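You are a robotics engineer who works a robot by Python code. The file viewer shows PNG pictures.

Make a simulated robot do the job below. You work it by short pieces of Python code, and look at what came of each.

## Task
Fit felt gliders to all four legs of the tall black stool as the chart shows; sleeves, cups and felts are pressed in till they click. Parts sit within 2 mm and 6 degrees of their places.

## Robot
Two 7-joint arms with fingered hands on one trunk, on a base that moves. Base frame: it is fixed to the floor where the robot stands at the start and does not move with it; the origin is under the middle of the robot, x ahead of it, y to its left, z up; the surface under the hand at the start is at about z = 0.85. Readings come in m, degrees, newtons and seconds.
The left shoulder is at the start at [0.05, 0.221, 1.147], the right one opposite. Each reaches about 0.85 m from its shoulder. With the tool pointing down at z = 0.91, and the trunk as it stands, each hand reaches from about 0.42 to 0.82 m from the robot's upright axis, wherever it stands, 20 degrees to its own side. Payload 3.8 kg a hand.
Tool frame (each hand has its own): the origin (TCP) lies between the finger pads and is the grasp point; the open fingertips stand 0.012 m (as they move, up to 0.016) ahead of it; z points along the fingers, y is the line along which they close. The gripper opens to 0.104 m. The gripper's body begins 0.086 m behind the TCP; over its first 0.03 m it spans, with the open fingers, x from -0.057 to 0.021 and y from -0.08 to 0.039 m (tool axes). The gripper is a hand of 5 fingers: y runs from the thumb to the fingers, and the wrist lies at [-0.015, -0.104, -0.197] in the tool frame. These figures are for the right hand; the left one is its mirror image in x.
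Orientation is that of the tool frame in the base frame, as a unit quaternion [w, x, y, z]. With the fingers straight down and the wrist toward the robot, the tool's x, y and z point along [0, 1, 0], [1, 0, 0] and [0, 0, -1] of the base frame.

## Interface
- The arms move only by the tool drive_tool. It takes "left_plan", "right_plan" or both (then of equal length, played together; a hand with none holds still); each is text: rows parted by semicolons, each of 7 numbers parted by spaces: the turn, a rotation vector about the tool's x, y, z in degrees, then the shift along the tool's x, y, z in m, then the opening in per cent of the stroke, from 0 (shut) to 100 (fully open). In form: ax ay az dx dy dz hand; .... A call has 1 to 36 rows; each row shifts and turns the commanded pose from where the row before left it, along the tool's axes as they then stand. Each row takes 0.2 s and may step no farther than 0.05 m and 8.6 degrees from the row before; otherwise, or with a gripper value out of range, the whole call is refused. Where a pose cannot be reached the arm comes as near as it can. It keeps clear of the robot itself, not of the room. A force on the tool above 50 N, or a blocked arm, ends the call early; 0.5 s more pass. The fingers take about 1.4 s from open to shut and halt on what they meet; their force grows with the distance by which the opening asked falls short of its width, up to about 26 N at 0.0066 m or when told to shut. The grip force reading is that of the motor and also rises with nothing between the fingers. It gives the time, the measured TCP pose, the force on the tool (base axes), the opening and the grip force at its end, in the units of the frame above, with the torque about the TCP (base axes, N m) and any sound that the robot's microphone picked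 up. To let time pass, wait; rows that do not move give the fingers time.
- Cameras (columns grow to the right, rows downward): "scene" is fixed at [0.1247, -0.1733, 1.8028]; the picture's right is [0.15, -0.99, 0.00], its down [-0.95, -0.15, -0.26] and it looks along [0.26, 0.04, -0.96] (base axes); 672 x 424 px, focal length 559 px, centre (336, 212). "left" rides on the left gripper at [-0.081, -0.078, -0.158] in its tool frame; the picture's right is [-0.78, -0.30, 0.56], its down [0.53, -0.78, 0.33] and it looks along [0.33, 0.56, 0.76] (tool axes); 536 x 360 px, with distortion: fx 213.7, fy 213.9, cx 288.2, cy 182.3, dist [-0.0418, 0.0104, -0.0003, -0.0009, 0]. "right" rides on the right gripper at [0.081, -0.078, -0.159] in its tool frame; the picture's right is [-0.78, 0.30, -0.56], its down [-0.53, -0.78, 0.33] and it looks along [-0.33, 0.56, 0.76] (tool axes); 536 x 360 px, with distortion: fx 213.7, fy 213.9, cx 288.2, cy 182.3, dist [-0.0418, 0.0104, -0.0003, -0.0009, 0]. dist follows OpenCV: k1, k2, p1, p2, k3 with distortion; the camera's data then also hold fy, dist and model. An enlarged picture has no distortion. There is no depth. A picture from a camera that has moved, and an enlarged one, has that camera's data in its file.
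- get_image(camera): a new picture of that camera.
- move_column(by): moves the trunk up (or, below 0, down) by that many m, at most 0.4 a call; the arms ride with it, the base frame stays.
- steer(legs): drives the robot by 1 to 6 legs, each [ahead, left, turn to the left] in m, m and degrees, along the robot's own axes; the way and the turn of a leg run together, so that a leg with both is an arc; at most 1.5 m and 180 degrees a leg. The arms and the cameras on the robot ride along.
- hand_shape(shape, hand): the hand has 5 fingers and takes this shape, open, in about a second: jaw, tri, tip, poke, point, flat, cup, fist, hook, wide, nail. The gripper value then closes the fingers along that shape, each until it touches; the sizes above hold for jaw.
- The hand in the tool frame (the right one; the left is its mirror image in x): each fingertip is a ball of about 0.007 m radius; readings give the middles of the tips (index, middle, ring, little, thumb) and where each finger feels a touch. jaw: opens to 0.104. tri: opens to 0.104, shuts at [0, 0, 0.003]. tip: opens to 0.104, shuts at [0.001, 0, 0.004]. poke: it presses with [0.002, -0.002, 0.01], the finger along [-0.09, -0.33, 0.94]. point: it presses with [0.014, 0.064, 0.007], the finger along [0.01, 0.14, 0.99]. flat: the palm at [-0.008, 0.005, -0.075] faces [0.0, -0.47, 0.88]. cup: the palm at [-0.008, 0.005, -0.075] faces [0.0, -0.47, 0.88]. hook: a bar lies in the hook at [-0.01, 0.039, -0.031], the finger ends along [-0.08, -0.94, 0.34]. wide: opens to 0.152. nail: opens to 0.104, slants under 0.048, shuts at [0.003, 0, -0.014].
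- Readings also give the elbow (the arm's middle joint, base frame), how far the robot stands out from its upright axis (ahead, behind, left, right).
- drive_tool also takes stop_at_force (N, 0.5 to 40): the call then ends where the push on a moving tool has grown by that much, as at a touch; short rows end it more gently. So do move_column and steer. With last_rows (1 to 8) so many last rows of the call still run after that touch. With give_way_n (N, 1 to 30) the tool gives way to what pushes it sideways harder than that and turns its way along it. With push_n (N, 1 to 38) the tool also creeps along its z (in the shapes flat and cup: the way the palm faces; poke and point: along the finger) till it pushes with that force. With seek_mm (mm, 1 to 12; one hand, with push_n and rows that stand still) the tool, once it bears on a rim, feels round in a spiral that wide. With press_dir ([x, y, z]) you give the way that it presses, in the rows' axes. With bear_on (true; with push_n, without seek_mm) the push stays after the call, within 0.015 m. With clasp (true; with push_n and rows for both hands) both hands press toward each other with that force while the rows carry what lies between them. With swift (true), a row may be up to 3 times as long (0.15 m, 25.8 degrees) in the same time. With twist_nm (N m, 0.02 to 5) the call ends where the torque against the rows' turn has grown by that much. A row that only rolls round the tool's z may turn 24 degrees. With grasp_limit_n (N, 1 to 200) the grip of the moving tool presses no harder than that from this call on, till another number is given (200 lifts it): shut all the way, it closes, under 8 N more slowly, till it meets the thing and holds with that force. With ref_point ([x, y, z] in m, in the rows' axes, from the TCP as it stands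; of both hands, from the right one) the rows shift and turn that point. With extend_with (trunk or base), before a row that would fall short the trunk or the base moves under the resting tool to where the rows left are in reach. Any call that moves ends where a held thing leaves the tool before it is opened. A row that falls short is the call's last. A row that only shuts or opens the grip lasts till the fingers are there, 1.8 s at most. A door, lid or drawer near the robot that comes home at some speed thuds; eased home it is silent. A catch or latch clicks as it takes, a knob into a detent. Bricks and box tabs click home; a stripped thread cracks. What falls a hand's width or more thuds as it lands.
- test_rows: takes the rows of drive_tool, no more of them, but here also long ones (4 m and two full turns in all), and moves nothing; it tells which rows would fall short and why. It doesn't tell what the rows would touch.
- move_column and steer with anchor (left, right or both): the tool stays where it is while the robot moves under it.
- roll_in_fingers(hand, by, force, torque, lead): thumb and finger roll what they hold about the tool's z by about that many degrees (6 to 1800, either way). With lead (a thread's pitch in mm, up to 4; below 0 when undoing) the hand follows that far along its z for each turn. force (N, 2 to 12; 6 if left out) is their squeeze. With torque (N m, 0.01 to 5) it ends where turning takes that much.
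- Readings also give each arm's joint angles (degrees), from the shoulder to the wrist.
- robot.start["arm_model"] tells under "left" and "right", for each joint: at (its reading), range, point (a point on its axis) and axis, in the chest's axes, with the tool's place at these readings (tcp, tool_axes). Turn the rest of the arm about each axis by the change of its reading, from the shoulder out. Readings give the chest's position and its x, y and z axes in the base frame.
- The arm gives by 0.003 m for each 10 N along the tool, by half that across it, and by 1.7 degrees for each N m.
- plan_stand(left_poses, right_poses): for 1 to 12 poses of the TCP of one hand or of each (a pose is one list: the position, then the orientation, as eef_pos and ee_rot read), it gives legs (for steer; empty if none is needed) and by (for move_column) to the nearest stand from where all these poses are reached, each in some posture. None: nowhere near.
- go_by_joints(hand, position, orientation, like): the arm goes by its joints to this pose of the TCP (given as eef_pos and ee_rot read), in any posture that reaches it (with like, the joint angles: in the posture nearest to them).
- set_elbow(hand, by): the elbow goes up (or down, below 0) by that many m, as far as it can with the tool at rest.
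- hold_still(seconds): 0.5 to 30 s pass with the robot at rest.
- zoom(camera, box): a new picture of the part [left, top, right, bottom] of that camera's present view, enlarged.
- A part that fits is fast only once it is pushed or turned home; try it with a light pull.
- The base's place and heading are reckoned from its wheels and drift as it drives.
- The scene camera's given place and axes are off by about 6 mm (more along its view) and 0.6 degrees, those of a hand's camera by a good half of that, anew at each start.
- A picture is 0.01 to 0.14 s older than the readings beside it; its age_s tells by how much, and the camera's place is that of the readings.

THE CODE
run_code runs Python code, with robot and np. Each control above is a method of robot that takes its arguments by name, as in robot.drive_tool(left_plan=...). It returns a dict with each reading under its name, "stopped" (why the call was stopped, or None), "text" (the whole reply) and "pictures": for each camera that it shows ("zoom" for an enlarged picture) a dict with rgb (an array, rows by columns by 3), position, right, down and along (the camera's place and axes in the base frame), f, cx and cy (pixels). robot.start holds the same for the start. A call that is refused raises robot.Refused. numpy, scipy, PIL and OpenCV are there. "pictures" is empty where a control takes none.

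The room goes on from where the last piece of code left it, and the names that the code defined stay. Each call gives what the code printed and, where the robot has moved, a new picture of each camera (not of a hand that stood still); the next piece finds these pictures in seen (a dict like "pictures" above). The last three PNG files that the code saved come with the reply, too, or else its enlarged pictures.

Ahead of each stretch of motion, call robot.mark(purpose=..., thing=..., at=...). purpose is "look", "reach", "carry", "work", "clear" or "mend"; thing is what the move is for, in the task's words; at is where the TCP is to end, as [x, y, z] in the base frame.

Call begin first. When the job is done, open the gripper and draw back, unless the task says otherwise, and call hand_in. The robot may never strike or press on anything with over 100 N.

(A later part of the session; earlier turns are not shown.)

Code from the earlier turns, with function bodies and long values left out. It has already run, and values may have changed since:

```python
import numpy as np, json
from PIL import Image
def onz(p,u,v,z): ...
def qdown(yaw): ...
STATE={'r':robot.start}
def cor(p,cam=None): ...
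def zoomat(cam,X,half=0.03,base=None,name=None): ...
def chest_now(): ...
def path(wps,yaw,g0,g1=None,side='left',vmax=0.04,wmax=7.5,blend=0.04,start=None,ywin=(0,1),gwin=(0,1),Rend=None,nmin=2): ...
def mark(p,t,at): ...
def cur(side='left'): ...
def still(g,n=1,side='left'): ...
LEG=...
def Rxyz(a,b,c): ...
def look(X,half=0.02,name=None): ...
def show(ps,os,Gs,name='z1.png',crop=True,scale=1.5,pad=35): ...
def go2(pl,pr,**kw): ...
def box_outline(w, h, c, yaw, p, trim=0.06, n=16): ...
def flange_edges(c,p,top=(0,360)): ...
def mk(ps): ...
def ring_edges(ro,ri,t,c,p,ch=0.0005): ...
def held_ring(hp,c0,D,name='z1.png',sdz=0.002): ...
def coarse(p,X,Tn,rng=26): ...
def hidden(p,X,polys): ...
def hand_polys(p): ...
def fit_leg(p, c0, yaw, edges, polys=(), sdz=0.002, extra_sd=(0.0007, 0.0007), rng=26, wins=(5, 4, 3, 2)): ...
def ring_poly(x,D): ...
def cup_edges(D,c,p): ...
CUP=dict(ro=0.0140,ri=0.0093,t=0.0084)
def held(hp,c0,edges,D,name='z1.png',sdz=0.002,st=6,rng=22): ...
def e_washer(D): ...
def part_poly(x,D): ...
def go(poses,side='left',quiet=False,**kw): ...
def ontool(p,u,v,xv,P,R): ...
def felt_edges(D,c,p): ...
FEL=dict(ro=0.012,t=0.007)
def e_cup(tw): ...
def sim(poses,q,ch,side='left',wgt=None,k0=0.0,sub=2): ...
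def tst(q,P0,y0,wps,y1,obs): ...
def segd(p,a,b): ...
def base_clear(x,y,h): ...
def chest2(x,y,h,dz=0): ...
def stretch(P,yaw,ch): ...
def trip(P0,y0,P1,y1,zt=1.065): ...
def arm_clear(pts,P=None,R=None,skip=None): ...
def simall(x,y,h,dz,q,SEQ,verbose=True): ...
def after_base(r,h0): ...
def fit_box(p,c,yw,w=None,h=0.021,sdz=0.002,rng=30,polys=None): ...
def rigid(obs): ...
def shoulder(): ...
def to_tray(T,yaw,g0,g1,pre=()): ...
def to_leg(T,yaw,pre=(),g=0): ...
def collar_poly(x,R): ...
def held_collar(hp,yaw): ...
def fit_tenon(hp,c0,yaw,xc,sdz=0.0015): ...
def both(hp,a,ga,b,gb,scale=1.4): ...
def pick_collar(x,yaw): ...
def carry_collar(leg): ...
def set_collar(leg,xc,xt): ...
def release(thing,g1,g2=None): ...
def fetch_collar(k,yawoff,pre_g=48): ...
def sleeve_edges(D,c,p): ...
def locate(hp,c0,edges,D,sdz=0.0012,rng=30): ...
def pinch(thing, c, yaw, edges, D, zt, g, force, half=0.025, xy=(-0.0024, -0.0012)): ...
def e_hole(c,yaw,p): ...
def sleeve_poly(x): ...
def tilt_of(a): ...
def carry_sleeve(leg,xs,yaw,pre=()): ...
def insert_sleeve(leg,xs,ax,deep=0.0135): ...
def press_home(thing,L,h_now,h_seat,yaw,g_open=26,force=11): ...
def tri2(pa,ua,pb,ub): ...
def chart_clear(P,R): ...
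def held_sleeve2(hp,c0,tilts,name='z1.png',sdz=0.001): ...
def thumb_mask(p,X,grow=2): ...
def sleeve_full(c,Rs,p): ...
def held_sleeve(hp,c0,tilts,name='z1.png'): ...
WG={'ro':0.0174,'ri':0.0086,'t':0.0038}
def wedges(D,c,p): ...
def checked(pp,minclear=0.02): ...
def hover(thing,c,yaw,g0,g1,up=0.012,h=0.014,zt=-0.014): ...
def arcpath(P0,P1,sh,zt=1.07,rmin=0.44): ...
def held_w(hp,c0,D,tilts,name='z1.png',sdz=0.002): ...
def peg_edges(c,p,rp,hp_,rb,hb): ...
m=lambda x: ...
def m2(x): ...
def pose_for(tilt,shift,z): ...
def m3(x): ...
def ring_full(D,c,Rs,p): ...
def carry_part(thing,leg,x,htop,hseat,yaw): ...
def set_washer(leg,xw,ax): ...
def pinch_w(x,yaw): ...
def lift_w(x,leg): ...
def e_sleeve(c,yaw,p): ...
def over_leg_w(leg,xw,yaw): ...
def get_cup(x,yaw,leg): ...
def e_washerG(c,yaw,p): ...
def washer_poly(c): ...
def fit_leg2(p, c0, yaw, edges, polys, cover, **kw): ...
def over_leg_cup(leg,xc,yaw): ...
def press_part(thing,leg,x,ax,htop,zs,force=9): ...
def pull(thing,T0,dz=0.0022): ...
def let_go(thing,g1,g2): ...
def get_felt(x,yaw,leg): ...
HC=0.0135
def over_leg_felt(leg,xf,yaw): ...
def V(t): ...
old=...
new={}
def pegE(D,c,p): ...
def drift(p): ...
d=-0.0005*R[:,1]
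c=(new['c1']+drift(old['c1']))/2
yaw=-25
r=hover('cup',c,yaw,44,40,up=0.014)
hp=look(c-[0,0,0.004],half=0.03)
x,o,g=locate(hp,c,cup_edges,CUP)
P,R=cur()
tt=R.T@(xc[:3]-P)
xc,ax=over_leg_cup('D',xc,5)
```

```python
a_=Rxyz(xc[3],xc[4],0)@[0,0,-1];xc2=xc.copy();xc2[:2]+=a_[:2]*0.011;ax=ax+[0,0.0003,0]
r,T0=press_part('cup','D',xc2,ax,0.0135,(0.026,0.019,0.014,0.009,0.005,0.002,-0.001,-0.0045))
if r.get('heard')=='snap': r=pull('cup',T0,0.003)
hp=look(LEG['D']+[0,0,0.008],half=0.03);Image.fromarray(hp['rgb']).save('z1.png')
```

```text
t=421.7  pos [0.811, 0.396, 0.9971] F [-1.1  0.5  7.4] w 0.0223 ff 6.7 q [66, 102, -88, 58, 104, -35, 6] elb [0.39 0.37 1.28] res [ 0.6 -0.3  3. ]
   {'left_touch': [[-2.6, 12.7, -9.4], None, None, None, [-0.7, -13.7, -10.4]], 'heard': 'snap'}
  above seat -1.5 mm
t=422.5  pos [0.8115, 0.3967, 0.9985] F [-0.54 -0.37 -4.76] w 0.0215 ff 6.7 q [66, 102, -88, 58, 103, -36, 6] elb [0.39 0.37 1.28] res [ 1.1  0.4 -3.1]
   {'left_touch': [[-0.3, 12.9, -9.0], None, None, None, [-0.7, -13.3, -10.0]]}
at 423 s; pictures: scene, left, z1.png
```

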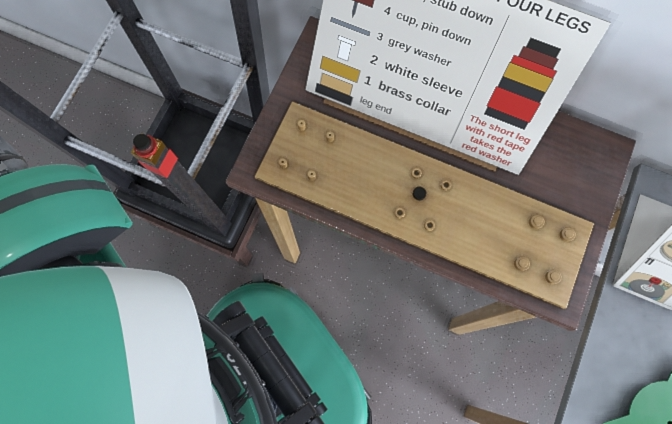

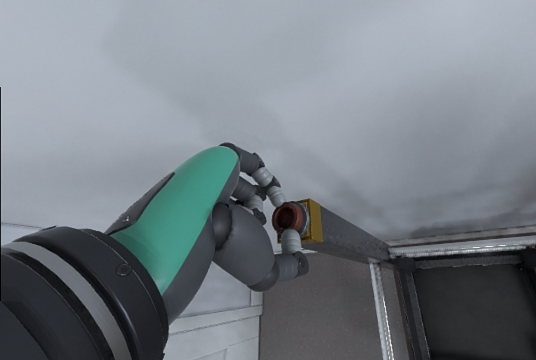

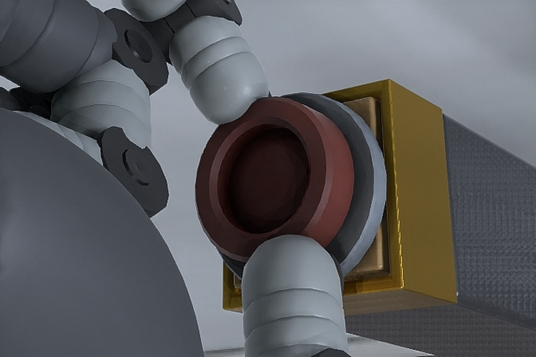

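```python
ps=cor(seen['scene'],'scene');f=onz(ps,419,193,0.8714)
H=[onz(ps,u,v,0.869)-f for u,v in [(417,173),(447,185),(400,213),(430,225)]];print(np.round(H,4))
c=new['f2']+[0.0006,-0.0005,0];P,Rc=cur()
for yw in (-12,-15,-20,-45,-80,-88,-95):
    R=qdown(yw);T=c+[0,0,-0.0128]-R@np.array([-0.0024,-0.0012,0])
    pp=path(arcpath(P,T,shoulder()),yw,0,start=cur(),blend=0.07);o=sim(pp,STATE['r']['left_joint angles'],chest_now())
    print(yw,[tuple(((R.T@h)[:2]*1e3).round().astype(int).tolist()) for h in H],arm_clear(o[-1][1],*pp[-1][:2]),o[-1][0].round(),o[-1][1][3].round(2),max(a[2] for a in o))
```

```text
[[ 0.0371  0.0074 -0.0024]
 [ 0.0229 -0.0474 -0.0024]
 [-0.0403  0.0283 -0.0024]
 [-0.0538 -0.0256 -0.0024]]
-12 [(15, 35), (-42, 32), (19, -45), (-36, -47)] (np.float64(0.0409062264098779), 'A2') [ 55.  28. -82.  96.  21. -91. 102.] [0.44 0.07 1.11] 0.00019823788613540088
-15 [(17, 34), (-40, 34), (17, -46), (-39, -45)] (np.float64(0.03883829726622129), 'A2') [ 55.  29. -82.  97.  20. -89. 100.] [0.44 0.07 1.11] 0.000185520660578051
-20 [(20, 32), (-37, 38), (13, -48), (-42, -42)] (np.float64(0.035841795471497837), 'A2') [ 55.  31. -82.  98.  20. -86.  96.] [0.44 0.08 1.11] 0.0001664333100299708
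-45 [(31, 21), (-17, 50), (-9, -49), (-56, -20)] (np.float64(0.030423813665798077), 'A2') [ 54.  39. -81. 103.  22. -68.  74.] [0.45 0.12 1.12] 0.00026745523082813123
-80 [(38, -1), (14, 51), (-35, -35), (-57, 16)] (np.float64(0.04347139147779831), 'A2') [ 55.  45. -79.  99.  44. -45.  29.] [0.46 0.14 1.13] 0.00026162757793214285
-88 [(37, -6), (21, 48), (-39, -30), (-55, 24)] (np.float64(0.047508656120101106), 'A2') [ 56.  45. -80.  97.  54. -42.  15.] [0.46 0.14 1.14] 0.0002901275420546025
-95 [(36, -11), (27, 45), (-43, -25), (-51, 30)] (np.float64(0.0502034688811764), 'A2') [ 57.  45. -80.  95.  63. -40.   2.] [0.46 0.14 1.14] 0.00029605952520728326
at 423 s; pictures: none, as the robot has not moved
```

```python
P,R=cur();mark('clear','cup',P+[0,0,0.05]);go([(P-[0,0,0.003],R,30),(P-[0,0,0.002],R,36)],quiet=True)
hp=look(LEG['D']+[0,0,0.008],half=0.03);x,o,g=held(hp,LEG['D']+[0,0,0.0135],cup_edges,CUP,name='z0.png');print((x[:3]-LEG['D'])*1e3)
yaw=-86
r=hover('felt',c,yaw,36,34,up=0.014)
hp=look(c-[0,0,0.003],half=0.03);x,o,g=locate(hp,c,felt_edges,FEL);show([hp],[o],[g],scale=1.5,pad=120)
```

```text
fit: n=63 good=62 rms=0.26
  part top in tool [ -2.5  -1.3 -13.4] tilt [-0.1  0.2] sd [0.26 0.29 0.56] [0.7 0.7]
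[ 0.8048 -0.0744 12.7226]
  plan: 25 rows, clear 0.029 D12, chart 0.075, err 0.0002, end elbow [0.47 0.15 1.15]
t=429.6  pos [0.4339, -0.2812, 0.8849] F [1.1 0.6 0.6] w 0.0363 ff 0.1 q [59, 46, -80, 101, 53, -44, 20] elb [0.47 0.15 1.15] res [-0.7 -1.3 -0.6]
  part at [ 0.4344 -0.279   0.8721] sd [0.26 0.24 0.55] coarse [ 2.4 -0.3  0. ] 7.5 good 46/46
at 430 s; pictures: scene, left, z0.png, z1.png
```

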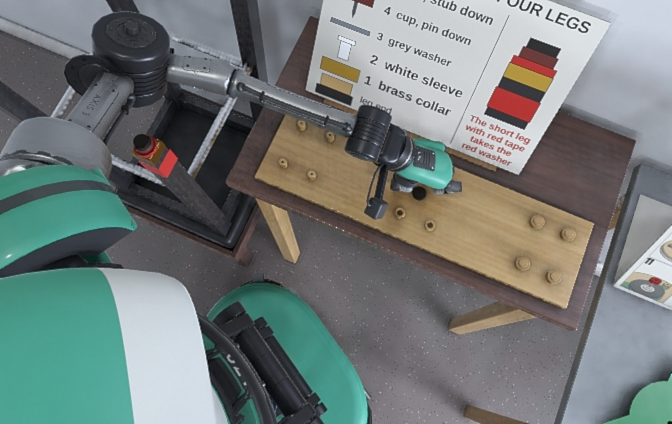

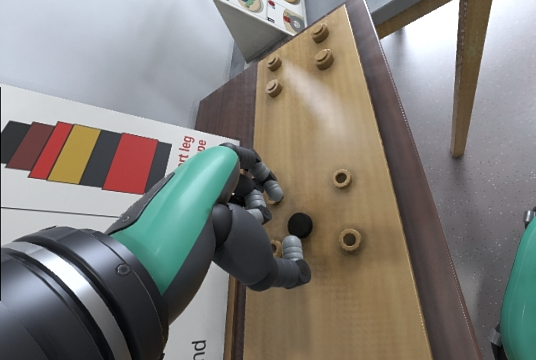

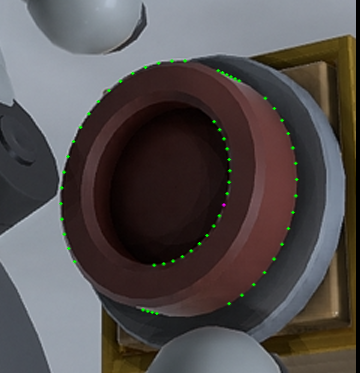

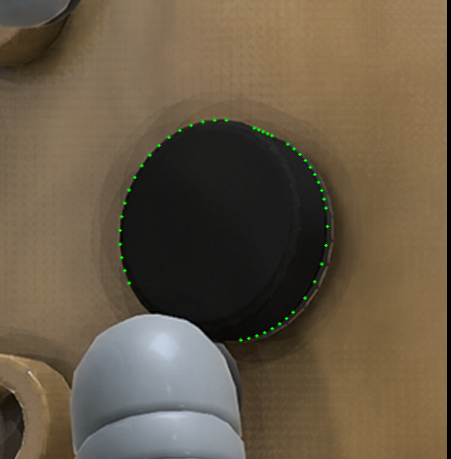

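```python
x=pinch('felt',x,yaw,felt_edges,FEL,-0.0127,34,6,half=0.026,xy=(-0.003,-0.0012))
P,R=cur();mark('carry','felt',LEG['D']+[0,0,0.008])
r=go([(P+[0,0,z],R,0) for z in (0.005,0.012,0.022)])
P1,R1=cur();c0=x+(P1-P);hp=look(c0-[0,0,0.003],half=0.028);xf=held(hp,c0,felt_edges,FEL,sdz=0.001,name='z0.png')[0]
P,R=cur();tt=R.T@(xf[:3]-P);assert np.hypot(xf[3],xf[4])<6 and -0.0137<tt[2]<-0.0112 and 0.016<STATE['r']['left_width']<0.021
xf,ax=over_leg_felt('D',xf,5)
```

```text
part at [ 0.4333 -0.2797  0.8723] sd [0.19 0.17 0.35] coarse [-1.  -0.7  0. ] 3.7 good 57/57
  off before shutting [-1.   1.3 -0.3]
t=432.7  pos [0.4364, -0.2794, 0.8603] F [-0.01  0.15  0.37] w 0.018 ff 6.0 q [56, 45, -80, 97, 52, -42, 18] elb [0.47 0.14 1.14] res [0.1 0.9 0.6]
   {'left_touch': [[-3.1, 11.0, -12.9], None, None, None, [-3.4, -13.6, -14.3]]}
t=433.7  pos [0.4357, -0.2805, 0.8821] F [-1.1 -0.2 -0.5] w 0.0171 ff 5.7 q [58, 46, -79, 100, 53, -44, 19] elb [0.47 0.15 1.15] res [-0.6 -0.4  0.2]
   {'left_touch': [[-2.9, 11.1, -13.0], None, None, None, [-3.0, -12.7, -13.3]]}
  fit: n=33 good=33 rms=0.22
  part top in tool [ -3.5  -1.4 -12.2] tilt [0.2 0.6] sd [0.33 0.41 0.73] [1.7 1.4]
  plan: 25 rows, clear 0.031 D12, chart 0.077, err 0.0003, end elbow [0.38 0.38 1.29]
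t=439.2  pos [0.8094, 0.3962, 1.0394] F [-0.9  0.2 -0.1] w 0.017 ff 6.1 q [68, 104, -82, 60, 98, -43, 8] elb [0.38 0.38 1.29] res [-0.5 -1.3  0.7]
   {'left_touch': [[-2.9, 10.7, -13.2], None, None, None, [-3.5, -11.4, -13.8]]}
  fit: n=30 good=29 rms=0.33
  part top in tool [ -4.   -2.1 -12.3] tilt [ 2.7 -1.6] sd [0.37 0.3  0.55] [1.8 2.4]
  fit: n=107 good=96 rms=0.35
  leg axis [0.8088 0.3937 0.9991] yaw -15.0 outline off [-0.6 -0.2] sd [0.25 0.26 0.83] coarse [-0.6 -0.8  0. ] 3.2
  shift [  0.8951   1.3513 -52.5116]
at 439 s; pictures: scene, left, z0.png, z1.png
```

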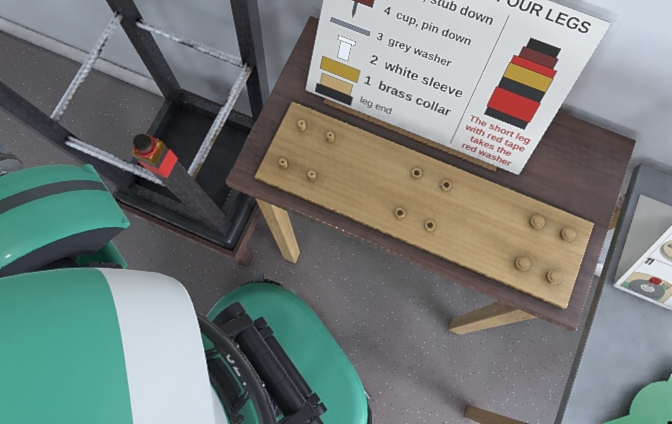

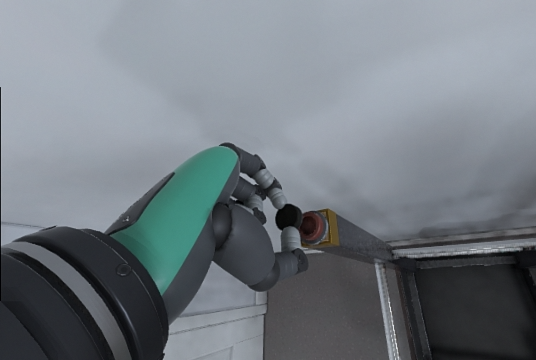

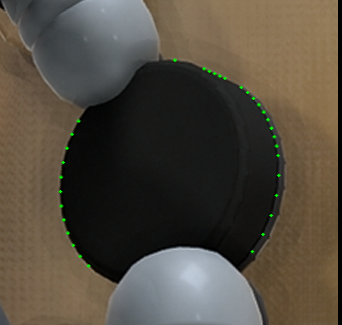

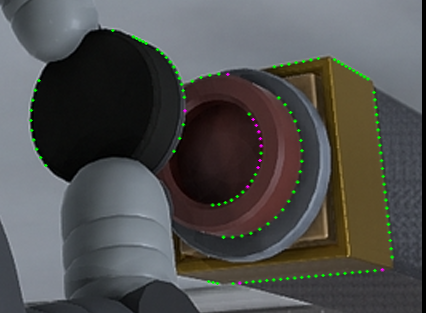

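```python
a_=Rxyz(xf[3],xf[4],0)@[0,0,-1];xf2=xf.copy();xf2[:2]+=a_[:2]*0.007;ax=ax+[-0.0002,0,0]
r,T0=press_part('felt','D',xf2,ax,HC+0.0075,(0.022,0.014,0.009,0.006,0.0035,0.001,-0.002,-0.0052),force=10)
if r.get('heard')=='snap': r=pull('felt',T0,0.0034)
hp=look(LEG['D']+[0,0,0.014],half=0.03);Image.fromarray(hp['rgb']).save('z1.png')
```

```text
t=441.4  pos [0.811, 0.3986, 1.0055] F [-0.5 -0.3  6.8] w 0.0174 ff 6.0 q [67, 102, -88, 58, 102, -37, 6] elb [0.39 0.37 1.28] res [0.9 1.  2.9]
   {'left_touch': [[-3.7, 11.3, -9.7], None, None, None, [-1.3, -12.8, -12.9]], 'heard': 'snap'}
  above seat -2.3 mm
t=442.3  pos [0.81, 0.3982, 1.0086] F [-0.57 -0.21 -3.1 ] w 0.0166 ff 5.5 q [67, 102, -87, 58, 102, -38, 7] elb [0.39 0.37 1.28] res [-0.1  0.6 -2.6]
   {'left_touch': [[-2.7, 11.1, -12.0], None, None, None, [-3.3, -13.5, -12.6]]}
at 442 s; pictures: scene, left, z1.png
```

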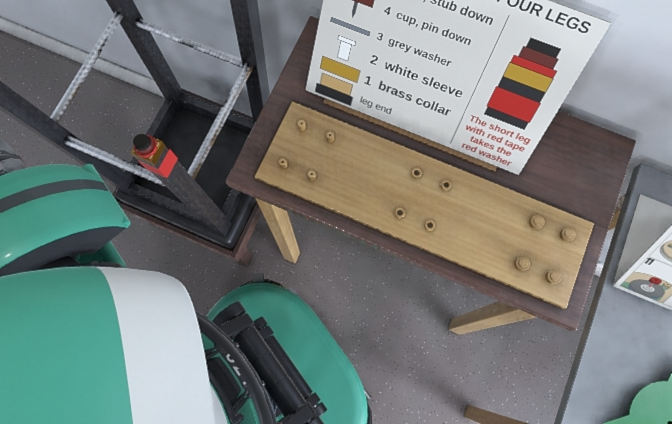

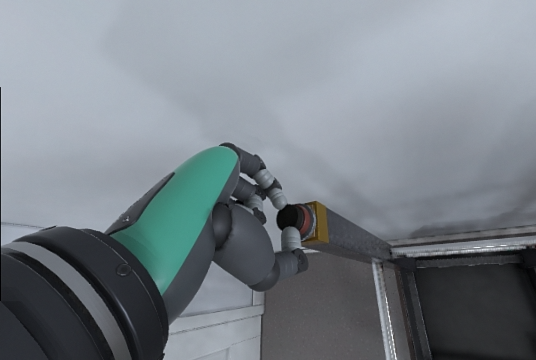

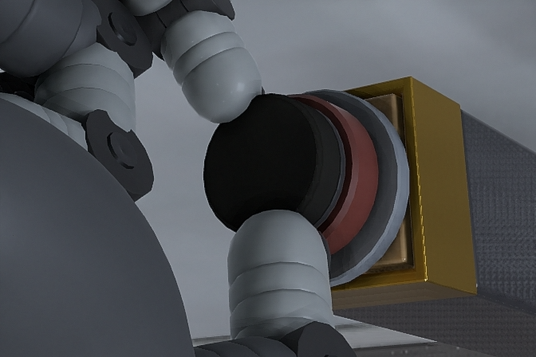

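```python
P,R=cur();Tf=np.array([0.66,0.40,1.15]);mark('clear','felt',Tf)
go([(P-[0,0,0.003],R,26),(P-[0,0,0.002],R,36)],quiet=True)
hp=look(LEG['D']+[0,0,0.014],half=0.03);x,o,g=held(hp,LEG['D']+[0,0,0.021],felt_edges,FEL,name=None);print((x[:3]-LEG['D'])*1e3)
P,R=cur();pre=[(P+[0,0,0.014],R,36)]
pp=pre+path([np.r_[P[:2],1.09],Tf],5,36,100,start=pre[0][:2],blend=0.05,gwin=(0.3,1.0))
r=go(checked(pp));r=go(still(100,2),quiet=True) if r['left_width']<0.08 else r
ims=[]
for k in 'DBC':
    try: ims.append(look(LEG[k]+[0,0,0.003],half=0.04)['rgb'])
    except Exception as e: print(k,e)
sa=zoomat('scene',np.array([0.4023,0.1622,1.0]),half=0.04)['rgb'];ims.append(np.array(Image.fromarray(sa).resize((536,ims[0].shape[0]))))
Hh=min(i.shape[0] for i in ims);ims=[i[:Hh,:536] for i in ims]
Image.fromarray(np.vstack([np.hstack(ims[:2]),np.hstack(ims[2:4] if len(ims)==4 else [ims[2],ims[2]])])).save('z1.png')
```

```text
fit: n=57 good=54 rms=0.36
  part top in tool [ -4.8  -3.  -11.9] tilt [ 2.9 -2.4] sd [0.27 0.31 0.65] [1.6 1.5]
[-0.9358 -0.8396 21.646 ]
  plan: 9 rows, clear 0.069 D12, chart 9.000, err 0.0002, end elbow [0.23 0.43 1.35]
t=446.3  pos [0.6611, 0.3996, 1.1504] F [ 0.9 -0.6  0.1] w 0.0986 ff 0.0 q [72, 138, -75, 99, 94, -54, 17] elb [0.23 0.43 1.34] res [ 1.1 -0.4  0.4]
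at 446 s; pictures: scene, left, z1.png
```

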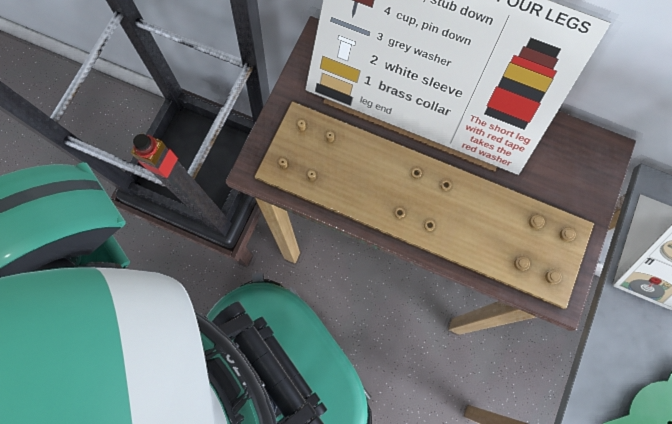

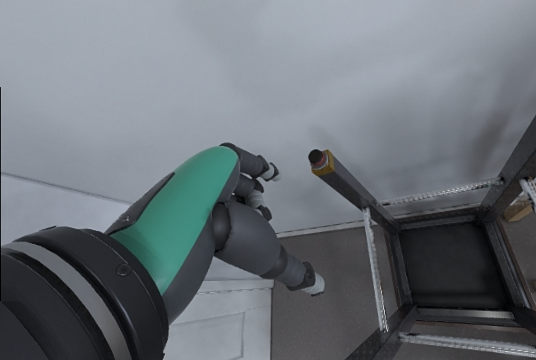

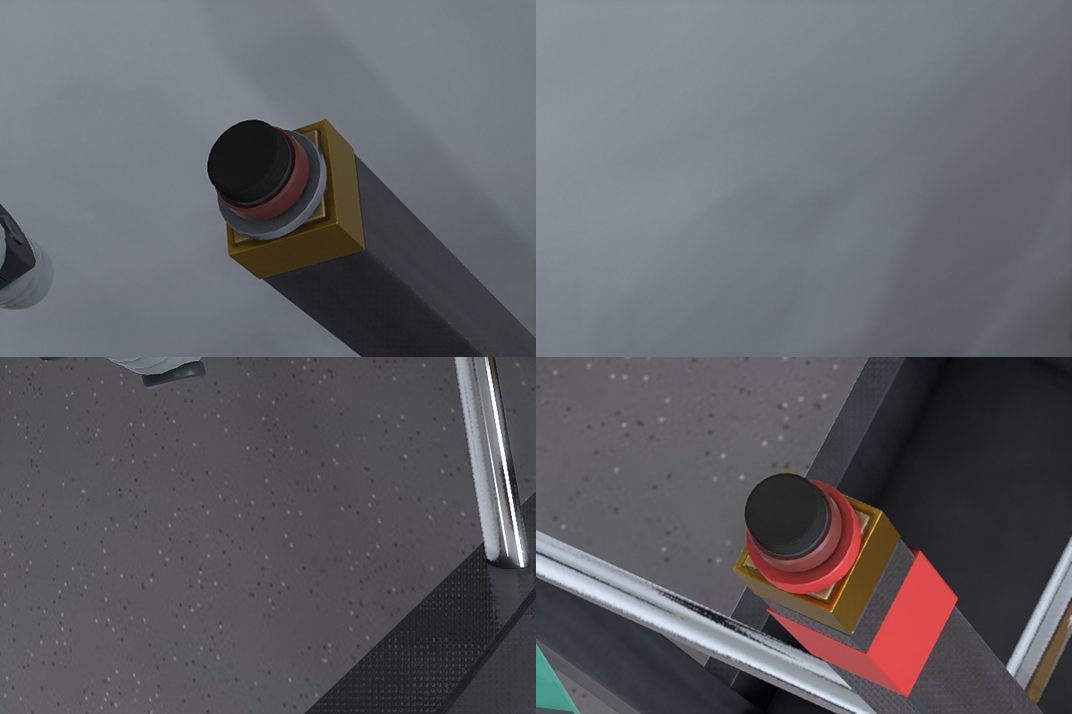

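Request:
hand_in()

```text
Handed in.
```

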